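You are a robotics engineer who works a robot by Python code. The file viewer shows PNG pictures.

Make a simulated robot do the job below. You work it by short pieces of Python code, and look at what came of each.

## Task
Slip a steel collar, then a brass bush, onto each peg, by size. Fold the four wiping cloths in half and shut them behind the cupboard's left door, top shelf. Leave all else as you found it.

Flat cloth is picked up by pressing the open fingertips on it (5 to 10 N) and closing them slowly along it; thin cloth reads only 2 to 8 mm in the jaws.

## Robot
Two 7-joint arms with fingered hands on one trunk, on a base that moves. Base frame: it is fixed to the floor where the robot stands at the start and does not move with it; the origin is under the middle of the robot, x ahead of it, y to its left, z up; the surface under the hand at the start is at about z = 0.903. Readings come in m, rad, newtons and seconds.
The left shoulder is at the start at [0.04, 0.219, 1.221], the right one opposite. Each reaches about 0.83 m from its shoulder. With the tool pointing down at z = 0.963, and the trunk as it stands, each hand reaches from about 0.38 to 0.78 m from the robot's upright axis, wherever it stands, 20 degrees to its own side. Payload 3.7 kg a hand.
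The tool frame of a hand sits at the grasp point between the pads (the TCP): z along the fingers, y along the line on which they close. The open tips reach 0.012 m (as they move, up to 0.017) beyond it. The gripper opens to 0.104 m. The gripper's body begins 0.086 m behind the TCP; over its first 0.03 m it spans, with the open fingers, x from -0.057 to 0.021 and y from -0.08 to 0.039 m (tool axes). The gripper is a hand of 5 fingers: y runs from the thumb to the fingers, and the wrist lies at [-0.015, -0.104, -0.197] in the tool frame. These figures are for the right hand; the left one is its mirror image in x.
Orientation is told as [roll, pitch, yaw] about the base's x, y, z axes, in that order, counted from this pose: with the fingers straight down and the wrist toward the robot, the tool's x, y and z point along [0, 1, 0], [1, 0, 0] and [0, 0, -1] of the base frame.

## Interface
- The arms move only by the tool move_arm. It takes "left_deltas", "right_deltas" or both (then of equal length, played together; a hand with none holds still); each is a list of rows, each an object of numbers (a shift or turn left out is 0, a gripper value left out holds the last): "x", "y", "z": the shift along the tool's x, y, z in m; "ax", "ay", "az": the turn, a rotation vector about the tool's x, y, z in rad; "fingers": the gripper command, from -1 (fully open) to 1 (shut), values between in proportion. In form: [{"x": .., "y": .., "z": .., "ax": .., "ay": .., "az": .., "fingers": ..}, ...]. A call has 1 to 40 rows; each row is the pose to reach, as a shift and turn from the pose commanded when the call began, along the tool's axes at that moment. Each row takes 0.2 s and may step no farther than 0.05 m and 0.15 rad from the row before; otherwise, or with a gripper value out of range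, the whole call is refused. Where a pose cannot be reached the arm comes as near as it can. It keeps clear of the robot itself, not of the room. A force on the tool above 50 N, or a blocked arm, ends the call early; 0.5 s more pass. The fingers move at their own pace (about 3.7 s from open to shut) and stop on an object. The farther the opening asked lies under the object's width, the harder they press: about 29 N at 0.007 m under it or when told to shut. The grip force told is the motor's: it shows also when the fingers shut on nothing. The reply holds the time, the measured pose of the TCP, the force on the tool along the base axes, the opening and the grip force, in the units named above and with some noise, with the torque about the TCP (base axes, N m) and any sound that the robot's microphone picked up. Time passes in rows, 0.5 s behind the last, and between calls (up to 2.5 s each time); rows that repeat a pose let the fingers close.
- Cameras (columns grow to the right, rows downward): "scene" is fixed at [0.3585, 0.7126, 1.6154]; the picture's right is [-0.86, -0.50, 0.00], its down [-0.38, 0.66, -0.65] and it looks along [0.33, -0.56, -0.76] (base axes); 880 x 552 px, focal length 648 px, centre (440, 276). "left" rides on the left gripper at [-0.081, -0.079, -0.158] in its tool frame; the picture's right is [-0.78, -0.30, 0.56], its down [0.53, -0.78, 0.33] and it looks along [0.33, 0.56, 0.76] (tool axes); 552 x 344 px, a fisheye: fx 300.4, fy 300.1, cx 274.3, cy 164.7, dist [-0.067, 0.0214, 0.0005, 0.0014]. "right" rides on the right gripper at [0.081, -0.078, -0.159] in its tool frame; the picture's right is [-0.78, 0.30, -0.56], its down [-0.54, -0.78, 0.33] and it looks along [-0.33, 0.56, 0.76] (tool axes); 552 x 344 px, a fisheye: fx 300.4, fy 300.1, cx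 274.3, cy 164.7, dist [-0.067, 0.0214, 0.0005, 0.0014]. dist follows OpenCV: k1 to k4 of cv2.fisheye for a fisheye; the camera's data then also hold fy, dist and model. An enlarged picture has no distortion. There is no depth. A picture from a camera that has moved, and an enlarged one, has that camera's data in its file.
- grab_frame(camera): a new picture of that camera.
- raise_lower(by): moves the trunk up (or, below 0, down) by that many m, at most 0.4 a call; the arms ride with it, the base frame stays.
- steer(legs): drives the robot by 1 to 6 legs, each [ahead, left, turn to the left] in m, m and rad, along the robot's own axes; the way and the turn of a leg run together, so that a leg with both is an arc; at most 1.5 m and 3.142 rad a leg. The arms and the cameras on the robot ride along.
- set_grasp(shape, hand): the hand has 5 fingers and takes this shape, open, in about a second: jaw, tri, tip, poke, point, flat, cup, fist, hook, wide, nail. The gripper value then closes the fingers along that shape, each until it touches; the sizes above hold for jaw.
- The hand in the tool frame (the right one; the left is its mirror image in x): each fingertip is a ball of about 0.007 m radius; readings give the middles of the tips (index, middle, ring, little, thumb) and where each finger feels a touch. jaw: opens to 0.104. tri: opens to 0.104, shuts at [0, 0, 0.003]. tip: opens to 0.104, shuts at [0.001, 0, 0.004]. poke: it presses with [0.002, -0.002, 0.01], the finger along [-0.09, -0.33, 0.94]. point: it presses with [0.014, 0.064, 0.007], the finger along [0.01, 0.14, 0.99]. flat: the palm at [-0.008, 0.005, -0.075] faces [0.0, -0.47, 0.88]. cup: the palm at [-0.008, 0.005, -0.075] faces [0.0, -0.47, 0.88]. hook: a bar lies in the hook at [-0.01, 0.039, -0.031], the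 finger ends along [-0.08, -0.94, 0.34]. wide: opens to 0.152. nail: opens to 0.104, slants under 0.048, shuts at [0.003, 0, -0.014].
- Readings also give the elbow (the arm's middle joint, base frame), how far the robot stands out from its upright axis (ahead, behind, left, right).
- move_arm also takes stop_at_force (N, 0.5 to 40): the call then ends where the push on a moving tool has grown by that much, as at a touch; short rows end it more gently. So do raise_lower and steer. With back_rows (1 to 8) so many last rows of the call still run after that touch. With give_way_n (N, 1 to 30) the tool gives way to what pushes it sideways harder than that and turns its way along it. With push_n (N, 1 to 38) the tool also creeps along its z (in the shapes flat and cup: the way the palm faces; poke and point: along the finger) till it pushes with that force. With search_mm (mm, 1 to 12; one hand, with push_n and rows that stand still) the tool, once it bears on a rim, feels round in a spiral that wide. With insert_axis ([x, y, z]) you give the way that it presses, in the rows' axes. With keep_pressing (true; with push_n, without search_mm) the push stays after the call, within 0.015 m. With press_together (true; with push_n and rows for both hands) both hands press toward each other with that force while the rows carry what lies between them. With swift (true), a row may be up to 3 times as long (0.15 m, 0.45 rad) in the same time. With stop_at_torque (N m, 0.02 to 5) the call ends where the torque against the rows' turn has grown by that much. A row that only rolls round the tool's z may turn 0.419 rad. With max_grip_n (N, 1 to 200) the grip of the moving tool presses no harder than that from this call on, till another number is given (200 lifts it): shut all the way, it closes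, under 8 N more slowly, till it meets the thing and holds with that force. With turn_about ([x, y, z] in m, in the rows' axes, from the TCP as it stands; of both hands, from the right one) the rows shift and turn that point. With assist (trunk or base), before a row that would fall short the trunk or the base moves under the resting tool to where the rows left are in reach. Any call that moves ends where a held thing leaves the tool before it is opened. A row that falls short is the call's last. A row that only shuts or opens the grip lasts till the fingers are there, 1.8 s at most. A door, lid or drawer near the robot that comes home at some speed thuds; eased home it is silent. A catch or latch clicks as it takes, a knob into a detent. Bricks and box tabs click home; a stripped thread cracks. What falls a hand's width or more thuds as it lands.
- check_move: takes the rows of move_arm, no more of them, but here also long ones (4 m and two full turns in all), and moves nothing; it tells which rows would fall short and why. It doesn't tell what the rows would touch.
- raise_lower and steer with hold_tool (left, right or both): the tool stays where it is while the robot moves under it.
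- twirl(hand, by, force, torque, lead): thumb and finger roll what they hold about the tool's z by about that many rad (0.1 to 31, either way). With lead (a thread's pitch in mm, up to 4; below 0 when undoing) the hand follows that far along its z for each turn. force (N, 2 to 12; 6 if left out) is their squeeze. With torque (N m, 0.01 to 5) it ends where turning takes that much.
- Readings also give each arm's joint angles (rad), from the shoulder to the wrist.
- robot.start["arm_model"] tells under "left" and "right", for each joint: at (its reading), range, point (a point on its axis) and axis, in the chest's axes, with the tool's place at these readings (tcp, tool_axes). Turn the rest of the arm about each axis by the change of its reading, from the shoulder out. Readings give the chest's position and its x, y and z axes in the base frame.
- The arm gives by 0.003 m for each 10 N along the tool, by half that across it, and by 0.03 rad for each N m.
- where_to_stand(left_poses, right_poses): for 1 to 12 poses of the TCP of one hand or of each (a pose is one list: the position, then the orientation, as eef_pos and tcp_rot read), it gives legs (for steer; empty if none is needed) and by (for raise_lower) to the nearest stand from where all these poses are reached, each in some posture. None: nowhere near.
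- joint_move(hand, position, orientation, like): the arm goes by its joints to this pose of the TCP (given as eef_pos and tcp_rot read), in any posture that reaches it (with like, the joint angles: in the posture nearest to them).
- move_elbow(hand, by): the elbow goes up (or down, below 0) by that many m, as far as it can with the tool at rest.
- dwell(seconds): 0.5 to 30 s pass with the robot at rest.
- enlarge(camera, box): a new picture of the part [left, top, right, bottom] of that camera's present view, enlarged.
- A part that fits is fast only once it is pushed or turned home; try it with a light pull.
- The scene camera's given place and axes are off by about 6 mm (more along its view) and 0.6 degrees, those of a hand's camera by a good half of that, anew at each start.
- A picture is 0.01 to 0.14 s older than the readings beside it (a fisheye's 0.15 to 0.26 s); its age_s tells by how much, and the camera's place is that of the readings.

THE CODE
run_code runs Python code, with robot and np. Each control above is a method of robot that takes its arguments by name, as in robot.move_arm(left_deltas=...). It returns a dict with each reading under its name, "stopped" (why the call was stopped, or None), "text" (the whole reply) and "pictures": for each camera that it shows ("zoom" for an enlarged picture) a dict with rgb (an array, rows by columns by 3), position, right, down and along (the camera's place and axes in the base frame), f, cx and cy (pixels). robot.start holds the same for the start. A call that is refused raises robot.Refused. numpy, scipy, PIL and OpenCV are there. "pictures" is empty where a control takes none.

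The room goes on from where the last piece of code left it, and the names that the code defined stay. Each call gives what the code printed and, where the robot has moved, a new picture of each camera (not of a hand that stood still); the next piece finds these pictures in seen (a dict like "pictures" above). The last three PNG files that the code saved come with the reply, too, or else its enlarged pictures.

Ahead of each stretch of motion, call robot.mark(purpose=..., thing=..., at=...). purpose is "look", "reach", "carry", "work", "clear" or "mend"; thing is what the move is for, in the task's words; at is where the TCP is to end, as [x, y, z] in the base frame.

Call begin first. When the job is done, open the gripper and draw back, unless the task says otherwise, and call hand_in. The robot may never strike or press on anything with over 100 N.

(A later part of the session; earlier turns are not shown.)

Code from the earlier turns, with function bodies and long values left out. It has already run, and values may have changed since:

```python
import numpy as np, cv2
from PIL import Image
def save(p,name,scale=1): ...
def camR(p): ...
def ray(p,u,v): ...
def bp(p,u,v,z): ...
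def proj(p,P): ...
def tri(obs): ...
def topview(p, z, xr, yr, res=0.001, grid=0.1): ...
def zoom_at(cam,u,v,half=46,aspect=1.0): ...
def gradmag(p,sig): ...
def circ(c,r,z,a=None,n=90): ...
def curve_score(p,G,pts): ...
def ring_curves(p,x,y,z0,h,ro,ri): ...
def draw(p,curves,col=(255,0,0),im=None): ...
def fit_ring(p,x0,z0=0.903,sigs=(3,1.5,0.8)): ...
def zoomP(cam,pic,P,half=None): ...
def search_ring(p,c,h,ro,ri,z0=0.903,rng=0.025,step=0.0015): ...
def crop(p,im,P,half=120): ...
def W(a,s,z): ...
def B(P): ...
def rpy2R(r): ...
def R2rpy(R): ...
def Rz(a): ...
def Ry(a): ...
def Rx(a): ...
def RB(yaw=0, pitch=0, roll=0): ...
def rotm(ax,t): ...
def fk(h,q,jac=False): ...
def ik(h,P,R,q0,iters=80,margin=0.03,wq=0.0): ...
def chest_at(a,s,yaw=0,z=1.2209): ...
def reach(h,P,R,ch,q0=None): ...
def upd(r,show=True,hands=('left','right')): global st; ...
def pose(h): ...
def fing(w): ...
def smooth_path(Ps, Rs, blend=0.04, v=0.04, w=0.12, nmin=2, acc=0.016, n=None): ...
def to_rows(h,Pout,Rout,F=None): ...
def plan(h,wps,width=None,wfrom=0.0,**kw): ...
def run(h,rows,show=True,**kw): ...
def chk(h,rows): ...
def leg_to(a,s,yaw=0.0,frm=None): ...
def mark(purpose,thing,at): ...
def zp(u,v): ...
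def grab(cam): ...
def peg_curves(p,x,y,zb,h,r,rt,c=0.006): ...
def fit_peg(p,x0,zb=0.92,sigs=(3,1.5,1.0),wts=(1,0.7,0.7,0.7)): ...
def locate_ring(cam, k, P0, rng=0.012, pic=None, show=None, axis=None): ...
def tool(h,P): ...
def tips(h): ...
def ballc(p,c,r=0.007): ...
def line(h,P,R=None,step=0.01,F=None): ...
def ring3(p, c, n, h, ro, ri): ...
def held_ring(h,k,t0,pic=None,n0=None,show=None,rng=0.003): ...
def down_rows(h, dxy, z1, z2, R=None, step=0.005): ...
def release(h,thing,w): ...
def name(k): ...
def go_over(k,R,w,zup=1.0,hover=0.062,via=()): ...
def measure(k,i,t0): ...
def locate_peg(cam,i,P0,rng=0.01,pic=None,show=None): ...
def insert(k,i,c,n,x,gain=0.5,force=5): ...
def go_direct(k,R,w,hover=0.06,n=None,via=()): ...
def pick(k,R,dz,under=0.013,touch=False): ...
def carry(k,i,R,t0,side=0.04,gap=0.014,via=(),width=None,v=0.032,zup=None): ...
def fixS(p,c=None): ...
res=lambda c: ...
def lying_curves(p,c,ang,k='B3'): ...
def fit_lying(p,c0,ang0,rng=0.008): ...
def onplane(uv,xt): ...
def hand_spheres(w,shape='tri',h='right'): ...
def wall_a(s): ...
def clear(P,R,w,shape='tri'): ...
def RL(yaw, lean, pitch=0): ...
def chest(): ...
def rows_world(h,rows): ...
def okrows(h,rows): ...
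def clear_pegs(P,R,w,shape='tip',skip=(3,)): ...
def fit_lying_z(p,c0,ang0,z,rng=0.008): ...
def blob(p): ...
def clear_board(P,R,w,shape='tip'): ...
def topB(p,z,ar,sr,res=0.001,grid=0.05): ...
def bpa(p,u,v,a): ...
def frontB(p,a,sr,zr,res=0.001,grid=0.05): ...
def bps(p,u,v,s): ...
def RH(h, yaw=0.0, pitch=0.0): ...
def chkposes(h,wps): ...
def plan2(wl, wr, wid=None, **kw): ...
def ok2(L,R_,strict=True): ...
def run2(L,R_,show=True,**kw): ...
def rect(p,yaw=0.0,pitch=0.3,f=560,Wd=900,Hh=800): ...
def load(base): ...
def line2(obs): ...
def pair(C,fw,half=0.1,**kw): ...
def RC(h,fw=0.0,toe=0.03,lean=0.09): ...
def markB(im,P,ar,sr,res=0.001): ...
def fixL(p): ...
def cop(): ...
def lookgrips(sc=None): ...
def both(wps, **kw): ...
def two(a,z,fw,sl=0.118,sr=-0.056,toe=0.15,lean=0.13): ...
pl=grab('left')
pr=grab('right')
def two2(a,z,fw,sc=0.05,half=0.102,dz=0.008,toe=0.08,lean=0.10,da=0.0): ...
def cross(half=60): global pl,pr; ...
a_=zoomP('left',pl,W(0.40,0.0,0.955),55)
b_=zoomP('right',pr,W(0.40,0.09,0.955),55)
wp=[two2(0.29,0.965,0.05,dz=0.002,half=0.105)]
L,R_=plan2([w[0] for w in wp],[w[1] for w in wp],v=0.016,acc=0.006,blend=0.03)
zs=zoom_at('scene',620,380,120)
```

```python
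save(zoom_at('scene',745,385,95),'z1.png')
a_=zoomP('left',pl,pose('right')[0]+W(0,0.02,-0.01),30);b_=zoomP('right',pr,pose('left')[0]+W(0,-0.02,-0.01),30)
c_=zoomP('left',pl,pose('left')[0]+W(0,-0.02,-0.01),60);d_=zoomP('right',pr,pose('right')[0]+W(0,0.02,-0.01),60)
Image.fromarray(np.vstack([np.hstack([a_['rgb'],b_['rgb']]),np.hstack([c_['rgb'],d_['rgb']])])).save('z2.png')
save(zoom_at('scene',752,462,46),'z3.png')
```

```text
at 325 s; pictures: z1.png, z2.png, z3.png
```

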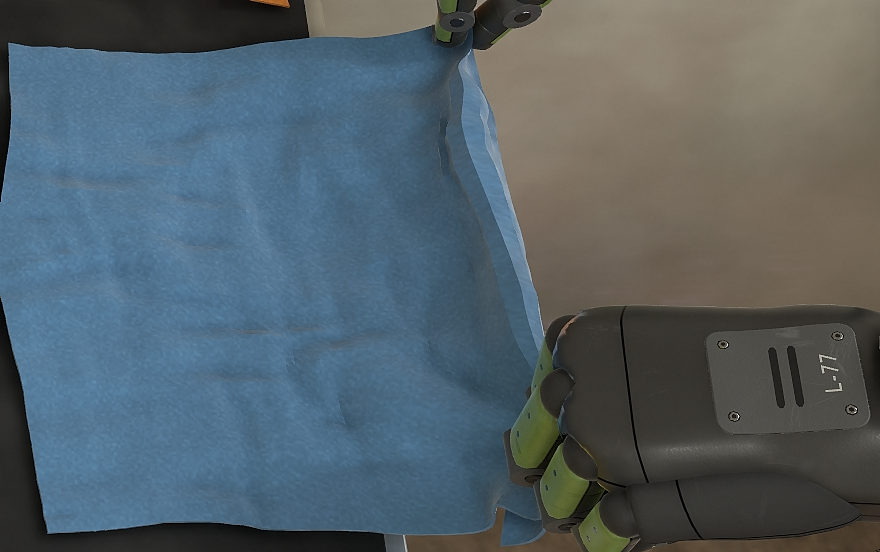

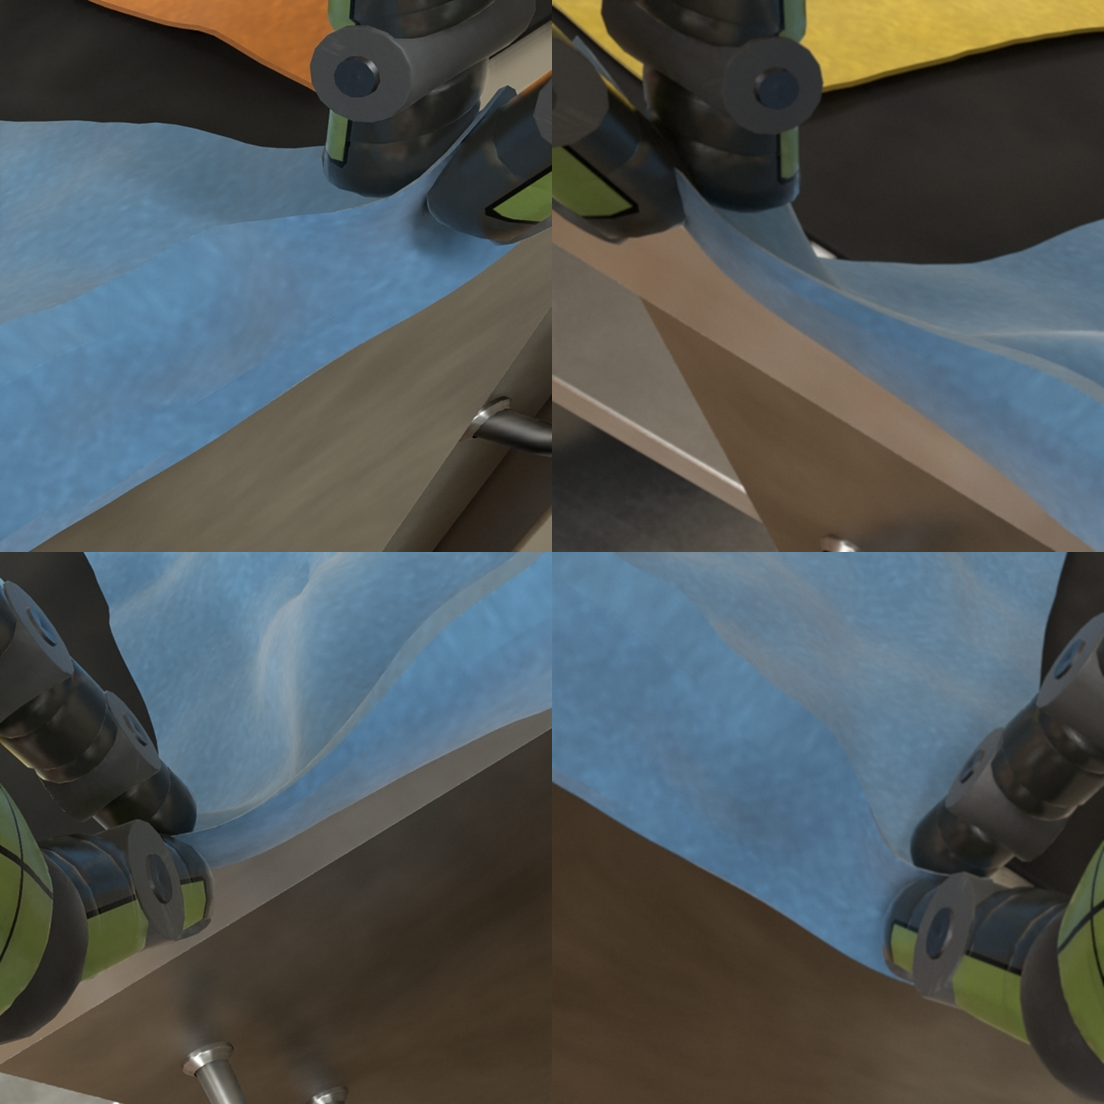

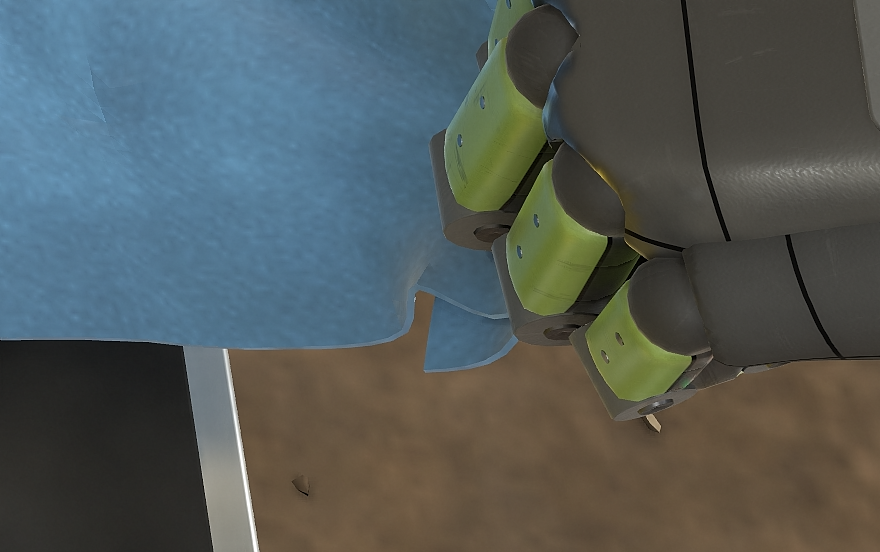

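```python
kw=dict(dz=0.0,toe=0.08,lean=0.10)
wp=[two2(0.321,0.997,0.0,sc=0.048,half=0.102,**kw),two2(0.372,1.002,-0.08,sc=0.046,half=0.10,da=-0.002,**kw),two2(0.42,0.98,-0.16,sc=0.044,half=0.10,da=-0.004,**kw),two2(0.460,0.928,-0.22,sc=0.043,half=0.10,da=-0.006,**kw)]
L,R_=plan2([w[0] for w in wp],[w[1] for w in wp],v=0.018,acc=0.006,blend=0.03)
print(len(L),ok2(L,R_))
mark('work','blue wiping cloth',wp[-1][1][0])
r=run2(L,R_)
cross()
zs=zoom_at('scene',630,380,120);save(zs,'z2.png')
Image.fromarray(topB(fixS(zs),0.908,(0.28,0.58),(-0.13,0.23),0.0005)).save('z1.png')
```

```text
16 every row is in reach
t 329.0 stopped: None | base [-0.1092  0.2144  0.018 ] chest z 1.2238
  left B [0.4541 0.1425 0.9282] rpy [-0.111  0.22  -0.077] F [-0.1, -0.6, -0.1] w 0.0 gf 28.7 elb [0.234 0.432 1.142]
  right B [ 0.4651 -0.0571  0.9279] rpy [0.115 0.224 0.097] F [0.3, -0.3, 0.1] w 0.0 gf 12.9 elb [ 0.139 -0.156  1.037]
  > left joints allow a turn about the tool's z of: [1.396, -0.873]
  > right joints allow a turn about the tool's z of: [1.222, -1.222]
  > stops so far: 2
at 329 s; pictures: scene, right, left, z3.png, z2.png, z1.png
```

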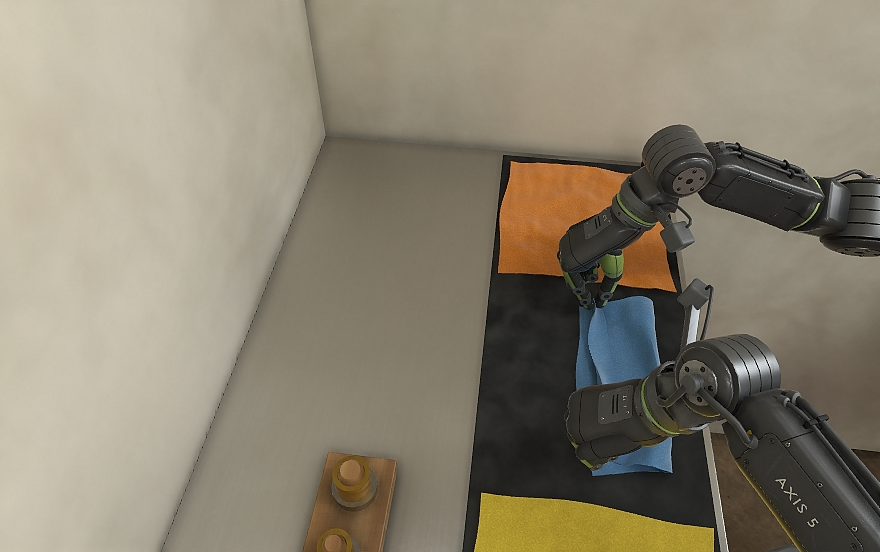

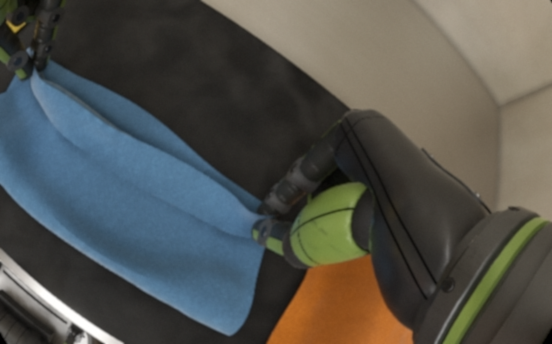

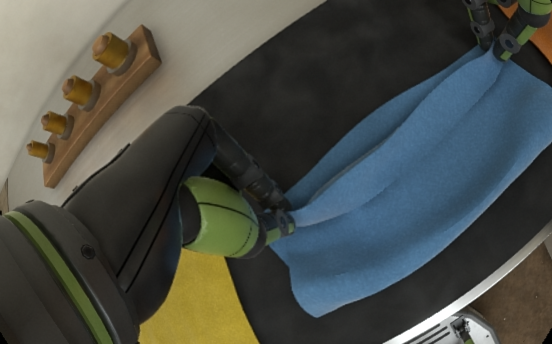

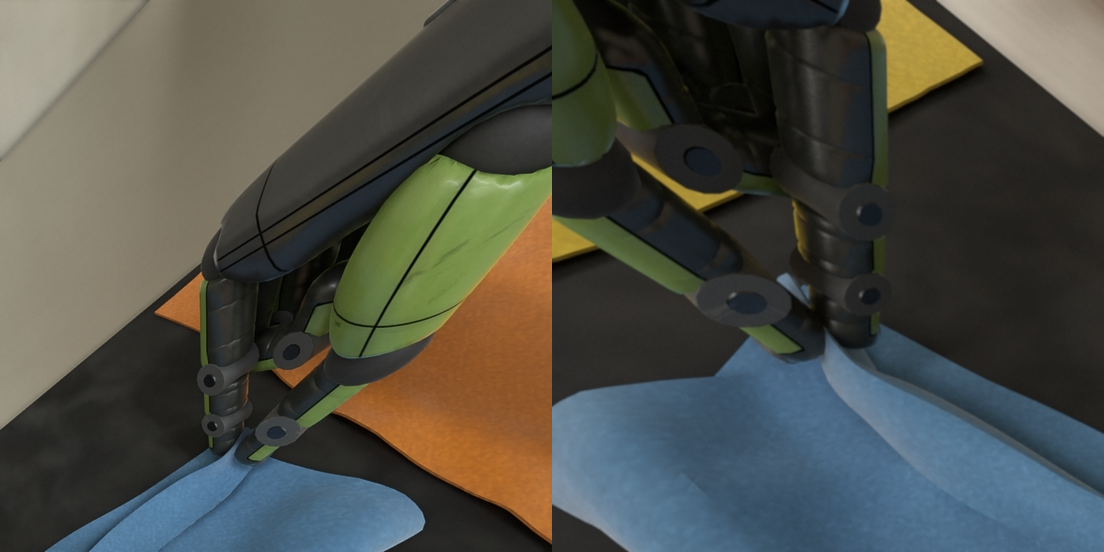

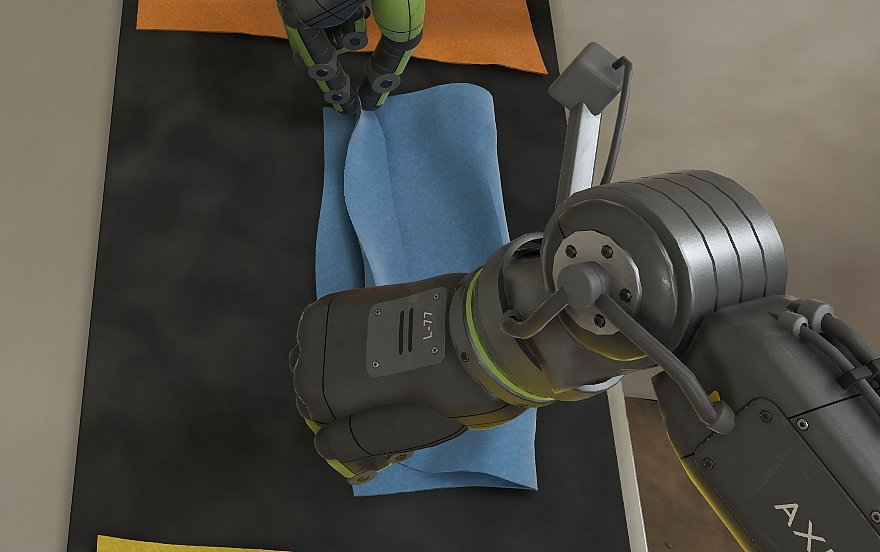

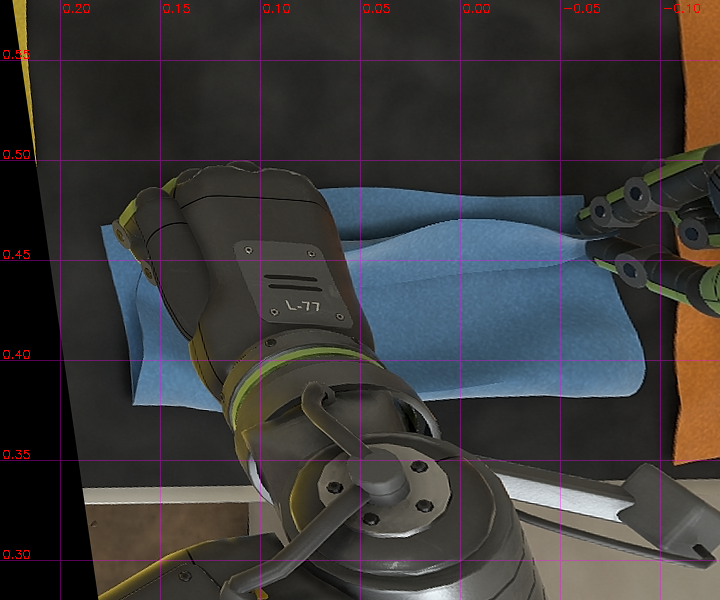

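```python
wp=[two2(0.495,0.926,0.0,sc=0.043,half=0.102,da=-0.006,**kw)]
L,R_=plan2([w[0] for w in wp],[w[1] for w in wp],v=0.006,acc=0.006,n=8)
# fingers open first; the hand follows as they part
def delay(rows,k): return [dict() for _ in range(k)]+rows
L=delay(L,2);R_=delay(R_,2)
for rows in (L,R_):
    for q in rows: q['fingers']=fing(0.045)
print(len(L),ok2(L,R_))
mark('clear','blue wiping cloth',wp[-1][1][0])
r=run2(L,R_)
cross()
zs=zoom_at('scene',630,380,120);save(zs,'z2.png')
Image.fromarray(topB(fixS(zs),0.908,(0.28,0.58),(-0.13,0.23),0.0005)).save('z1.png')
```

```text
10 every row is in reach
t 332.3 stopped: None | base [-0.1092  0.2144  0.018 ] chest z 1.2234
  left B [0.4893 0.1451 0.926 ] rpy [-0.103  0.002 -0.067] F [0.2, -0.5, -0.3] w 0.0452 gf 0.0 elb [0.235 0.441 1.14 ]
  right B [ 0.5014 -0.0587  0.9257] rpy [ 0.1   -0.003  0.09 ] F [0.4, -0.4, -0.4] w 0.0456 gf 0.1 elb [ 0.126 -0.155  1.023]
  > left joints allow a turn about the tool's z of: [1.396, -0.873]
  > right joints allow a turn about the tool's z of: [2.094, -1.222]
  > stops so far: 2
at 332 s; pictures: scene, right, left, z3.png, z2.png, z1.png
```

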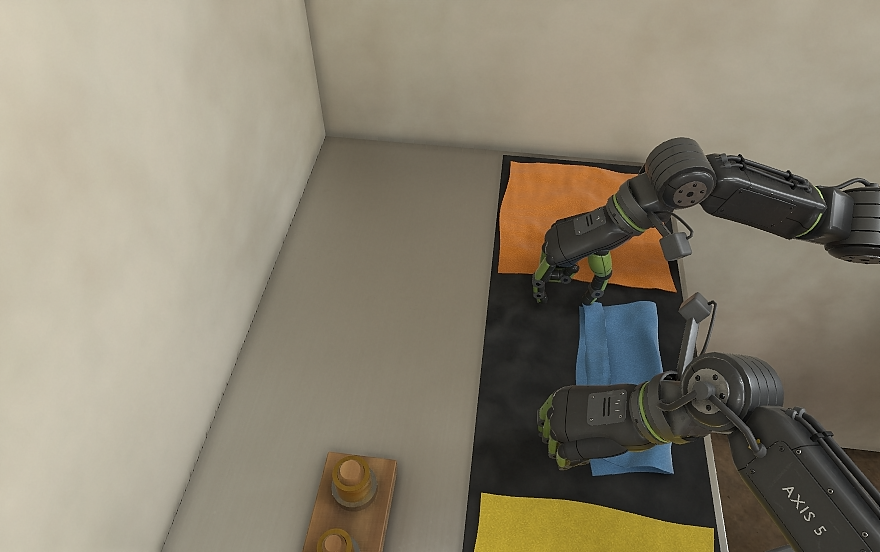

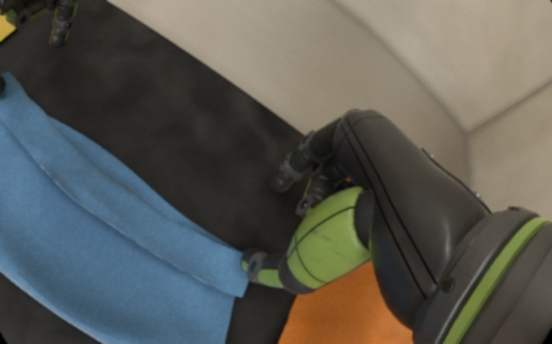

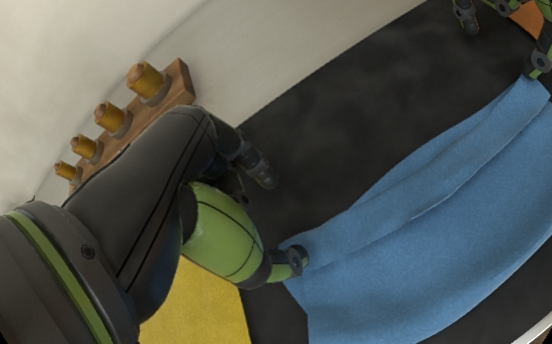

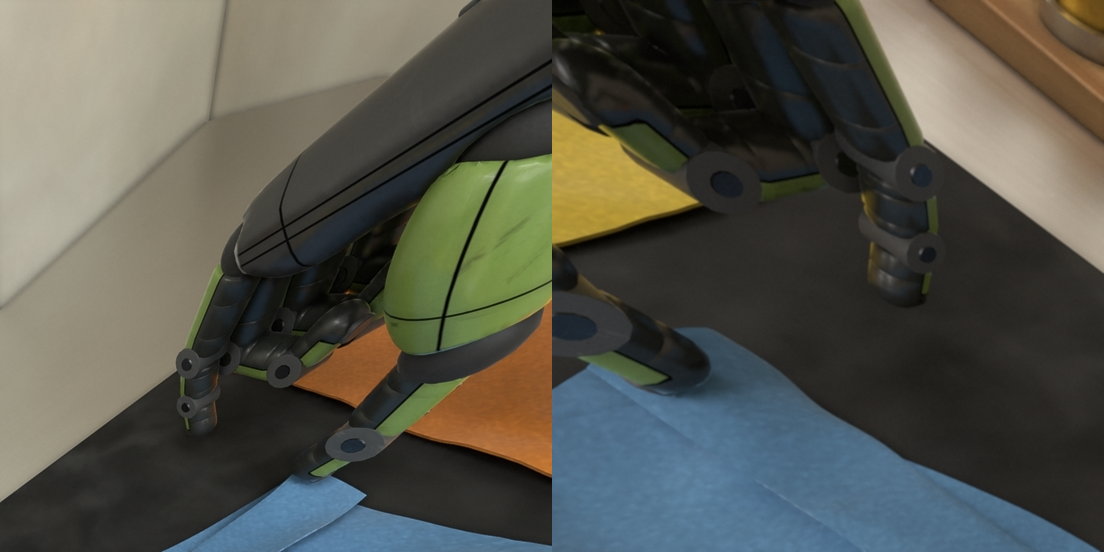

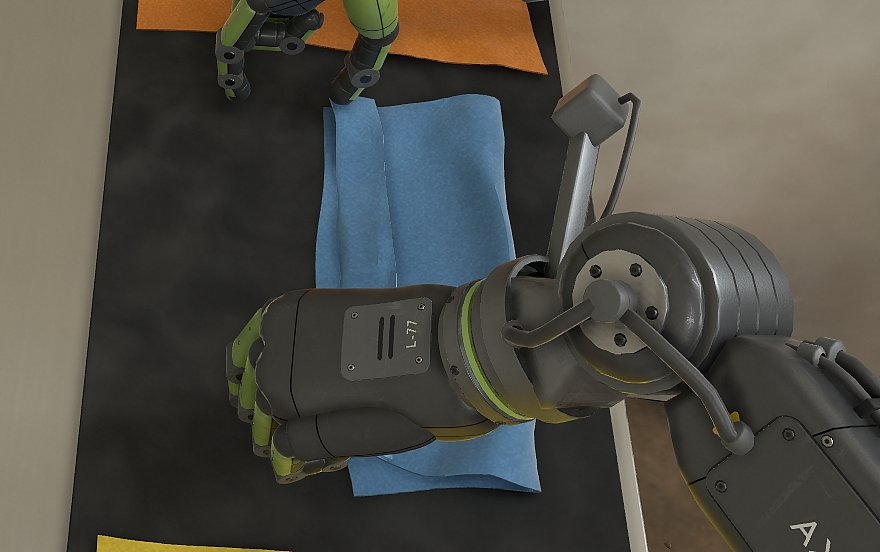

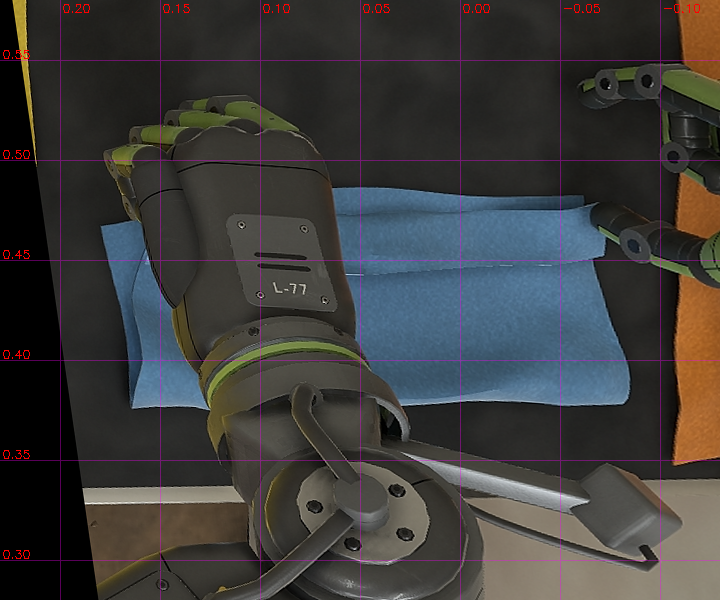

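```python
sc_=0.046
wp=[two2(0.495,0.96,0.02,sc=sc_,half=0.10,da=-0.005,**kw),two2(0.385,0.965,0.07,sc=sc_,half=0.097,**kw),two2(0.384,0.923,0.08,sc=sc_,half=0.096,**kw)]
L,R_=plan2([w[0] for w in wp],[w[1] for w in wp],v=0.025,acc=0.01,blend=0.03)
print(len(L),ok2(L,R_))
mark('reach','blue wiping cloth',wp[-1][1][0])
r=run2(L,R_)
for h in ('left','right'): print(h,np.array([B(t) for t in tips(h)])[[0,4]].round(4))
cross()
zs=zoom_at('scene',630,380,120);save(zs,'z2.png')
Image.fromarray(topB(fixS(zs),0.908,(0.28,0.58),(-0.13,0.23),0.0005)).save('z1.png')
```

```text
11 every row is in reach
t 334.7 stopped: None | base [-0.1092  0.2144  0.018 ] chest z 1.2227
  left B [0.3834 0.1419 0.9227] rpy [-0.091 -0.083 -0.067] F [0.1, -0.5, 0.0] w 0.0452 gf 0.0 elb [0.226 0.476 1.121]
  right B [ 0.3832 -0.0504  0.9231] rpy [ 0.094 -0.079  0.086] F [0.2, -0.4, -0.3] w 0.0456 gf 0.1 elb [ 0.019 -0.198  0.99 ]
  > left joints allow a turn about the tool's z of: [1.047, -1.745]
  > right joints allow a turn about the tool's z of: [1.745, -3.491]
  > stops so far: 2
left [[0.4132 0.1395 0.9208]
 [0.3527 0.1438 0.9169]]
right [[ 0.4133 -0.0474  0.9214]
 [ 0.3523 -0.0529  0.9173]]
at 335 s; pictures: scene, right, left, z3.png, z2.png, z1.png
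```

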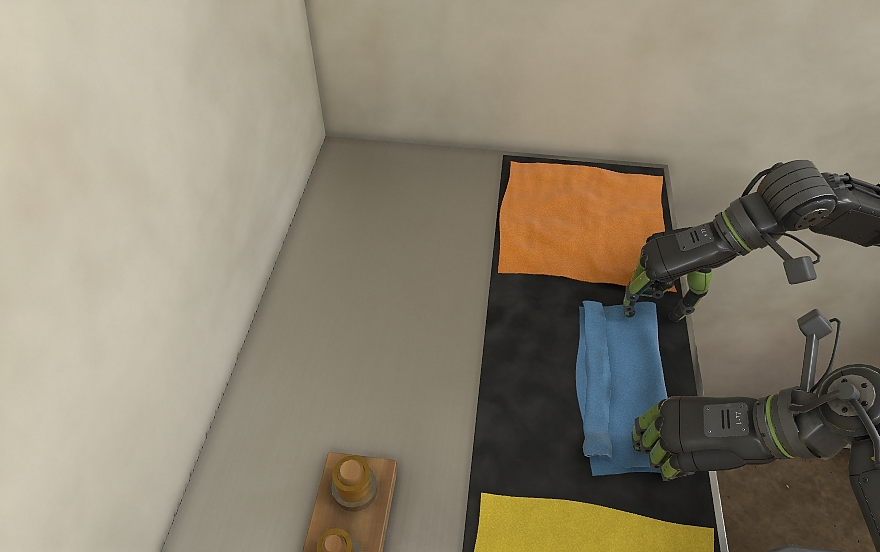

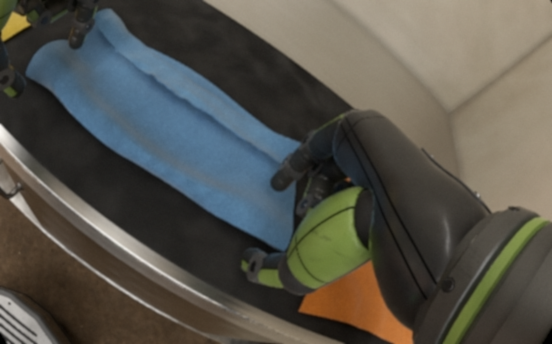

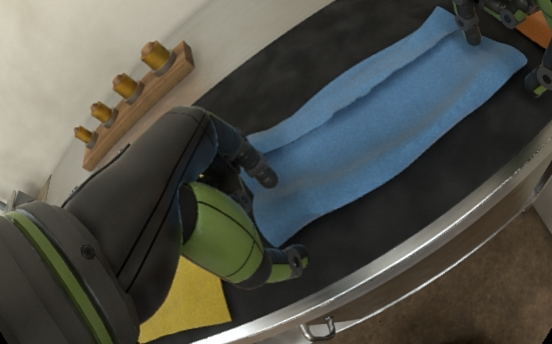

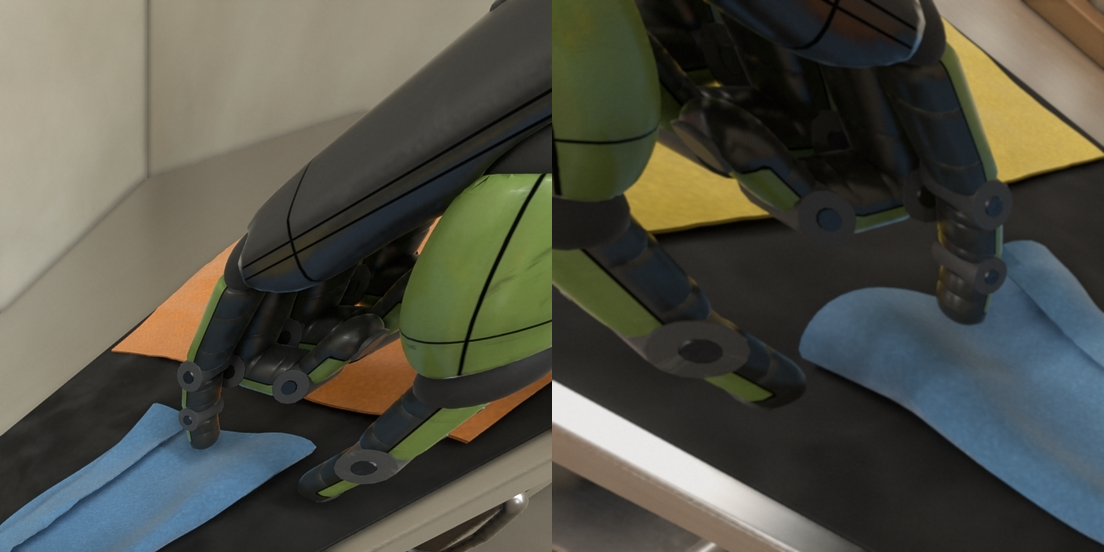

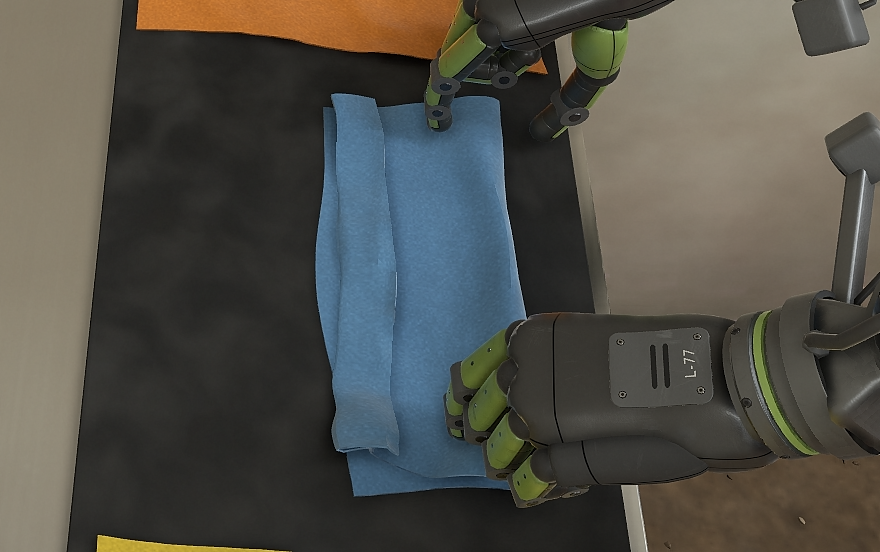

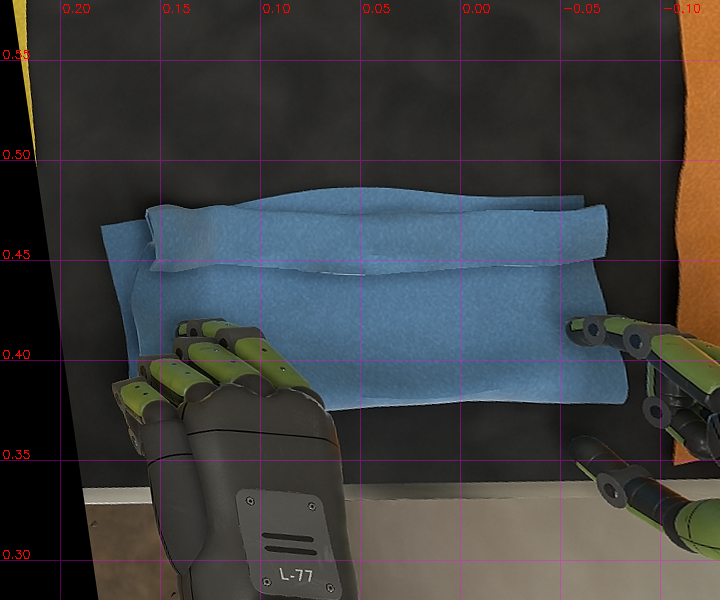

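```python
save(zoom_at('scene',605,452,40),'z1.png')
a_=zoomP('left',pl,W(0.46,-0.05,0.915),30);b_=zoomP('right',pr,W(0.46,0.13,0.915),30)
Image.fromarray(np.hstack([a_['rgb'],b_['rgb']])).save('z2.png')
save(zoomP('left',pl,W(0.46,0.09,0.915),60),'z3.png')
```

```text
at 335 s; pictures: z1.png, z2.png, z3.png
```

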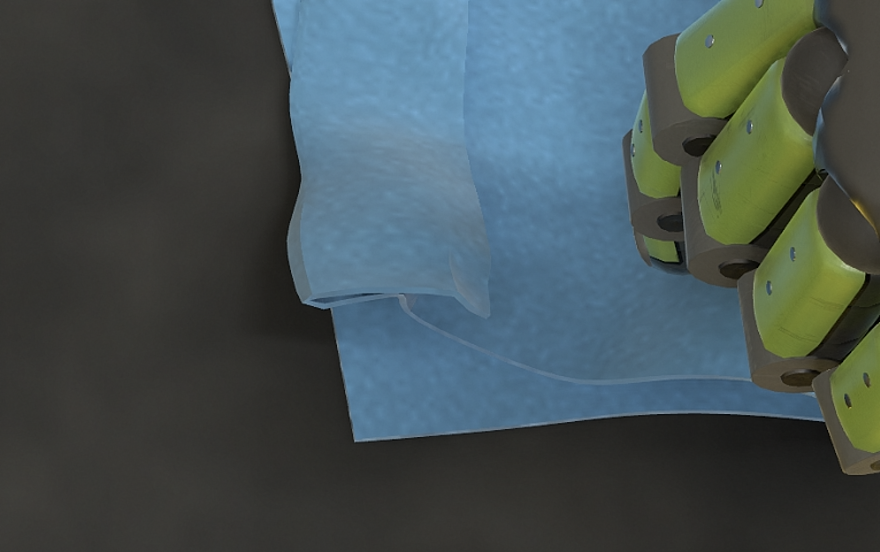

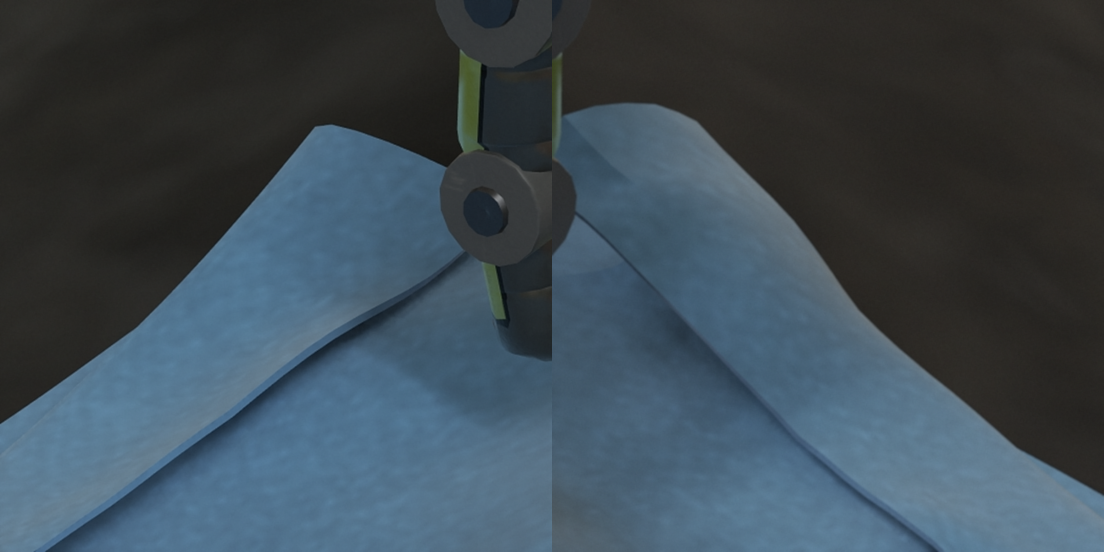

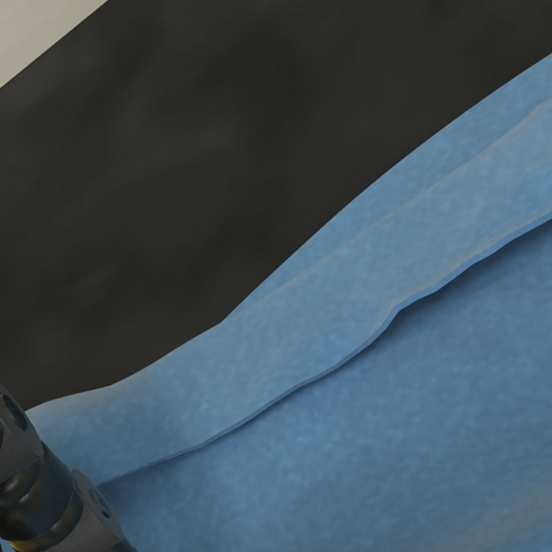

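```python
mark('reach','blue wiping cloth',W(0.384,-0.05,0.915))
r=run2([dict() for _ in range(5)],[dict() for _ in range(5)],push_n=3)
cop()
r=run2([dict(fingers=1.0)]*3,[dict(fingers=1.0)]*3)
for h in ('left','right'): print(h,np.array([B(t) for t in tips(h)])[[0,4]].round(4))
cross()
zs=zoom_at('scene',630,380,120);save(zs,'z2.png')
Image.fromarray(topB(fixS(zs),0.908,(0.28,0.58),(-0.13,0.23),0.0005)).save('z1.png')
```

```text
t 336.1 stopped: None | base [-0.1092  0.2144  0.018 ] chest z 1.2227
  left B [0.384  0.1419 0.9164] rpy [-0.091 -0.085 -0.067] F [-0.1, -0.4, -0.2] w 0.0452 gf 0.0 elb [0.225 0.475 1.117]
  right B [ 0.3842 -0.0494  0.9161] rpy [ 0.096 -0.079  0.086] F [0.4, -0.4, -0.5] w 0.0456 gf 0.0 elb [ 0.018 -0.197  0.988]
  > left joints allow a turn about the tool's z of: [1.047, -1.745]
  > right joints allow a turn about the tool's z of: [1.745, -3.491]
  > stops so far: 2
left Fz -0.2 centre of push: a -0.235 s -0.173
right Fz -0.5 centre of push: a -0.017 s -0.145
t 340.4 stopped: None | base [-0.1092  0.2144  0.018 ] chest z 1.2224
  left B [0.384  0.1417 0.9161] rpy [-0.093 -0.085 -0.067] F [-0.9, -0.7, 1.3] w 0.0 gf 28.5 elb [0.225 0.475 1.117]
  right B [ 0.3837 -0.0495  0.9165] rpy [ 0.096 -0.079  0.086] F [0.3, -0.4, -0.4] w 0.0 gf 28.6 elb [ 0.018 -0.197  0.988]
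  > left joints allow a turn about the tool's z of: [1.047, -1.745]
  > right joints allow a turn about the tool's z of: [1.745, -3.491]
  > stops so far: 2
left [[0.3885 0.1391 0.9124]
 [0.3756 0.1421 0.9111]]
right [[ 0.362  -0.0456  0.9227]
 [ 0.3959 -0.056   0.92  ]]
at 342 s; pictures: scene, right, left, z3.png, z2.png, z1.png
```

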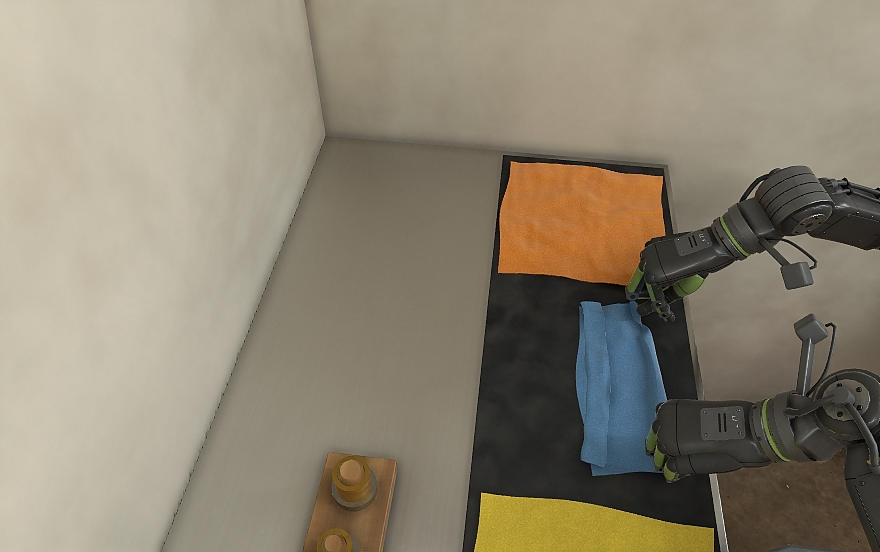

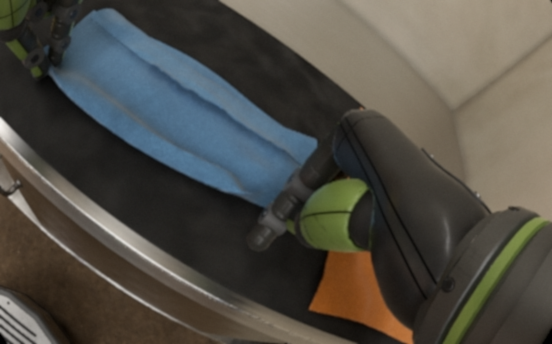

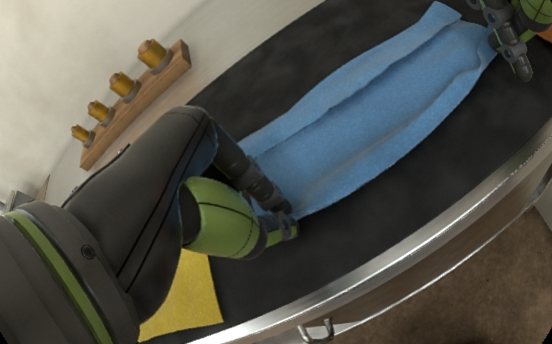

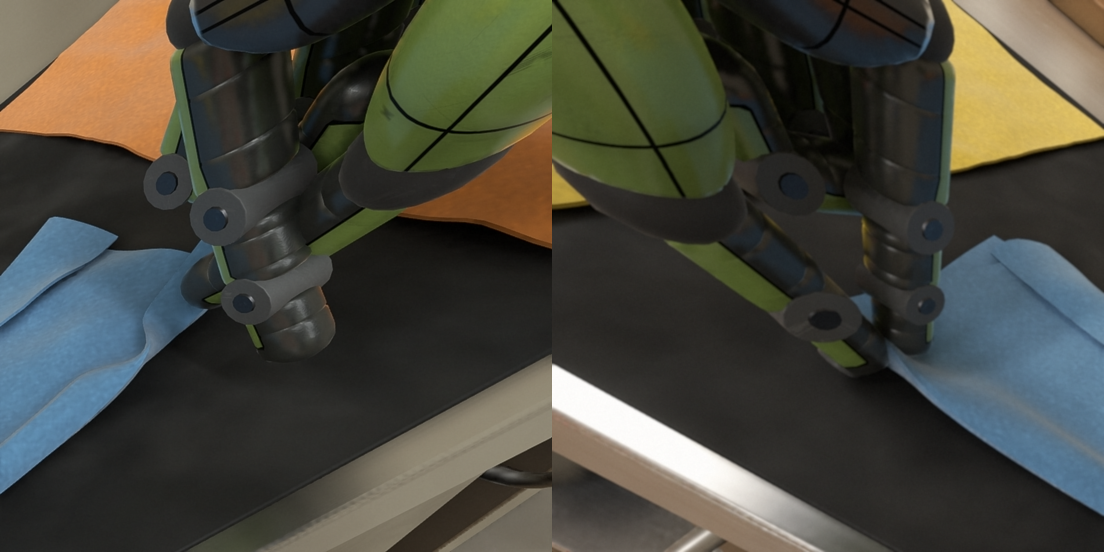

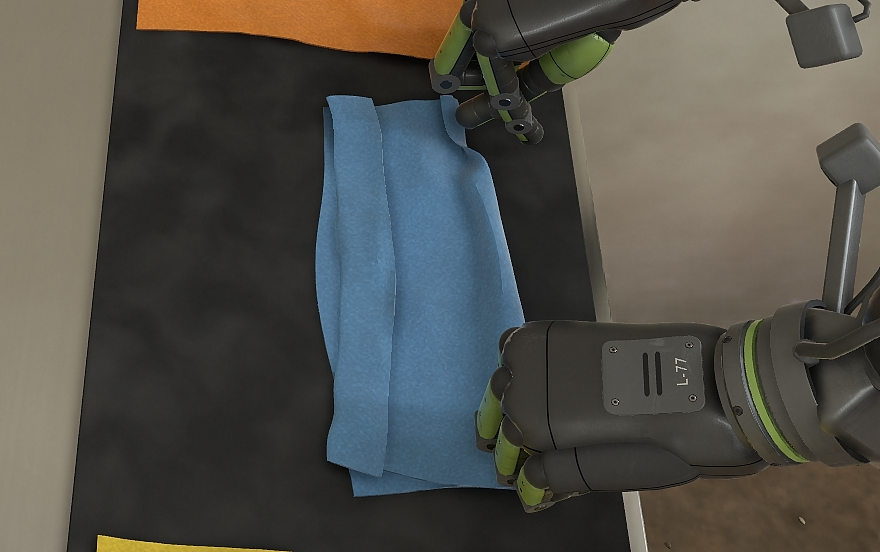

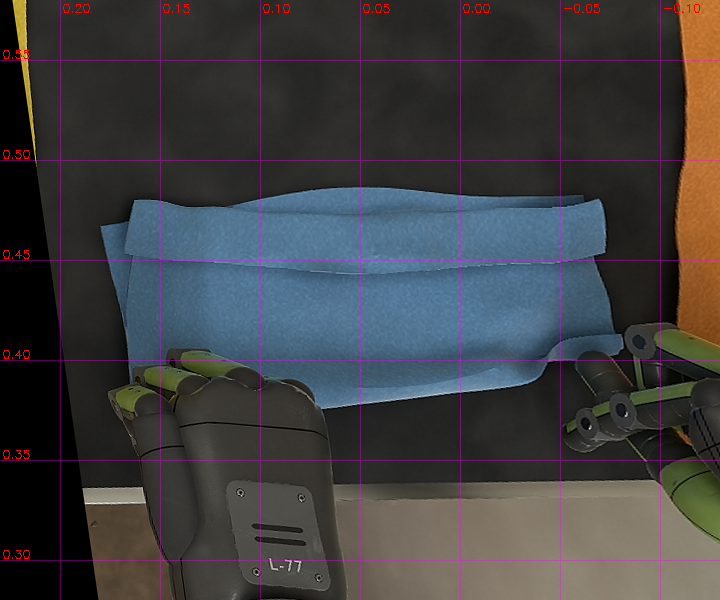

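```python
P,R=pose('right')
rows=plan('right',[(P+W(-0.004,0.003,0.03),R)],v=0.012,acc=0.008,n=4)
rows=rows+[dict(rows[-1]) for _ in range(4)]
for q in rows[1:]: q['fingers']=fing(0.045)
mark('mend','blue wiping cloth',P+W(0,0,0.03))
r=run('right',rows)
print(np.array([B(t) for t in tips('right')])[[0,4]].round(4))
cross(35)
zs=zoom_at('scene',630,380,120);save(zs,'z2.png')
Image.fromarray(topB(fixS(zs),0.908,(0.28,0.58),(-0.13,0.23),0.0005)).save('z1.png')
```

```text
t 344.5 stopped: None | base [-0.1092  0.2144  0.018 ] chest z 1.2224
  right B [ 0.3799 -0.0469  0.9461] rpy [ 0.094 -0.079  0.086] F [0.2, -0.2, -0.6] w 0.0449 gf 0.0 elb [ 0.029 -0.202  0.996]
  > right joints allow a turn about the tool's z of: [0.873, -3.491]
  > stops so far: 2
[[ 0.4101 -0.0438  0.9445]
 [ 0.3499 -0.0485  0.9409]]
at 345 s; pictures: scene, right, z3.png, z2.png, z1.png
```

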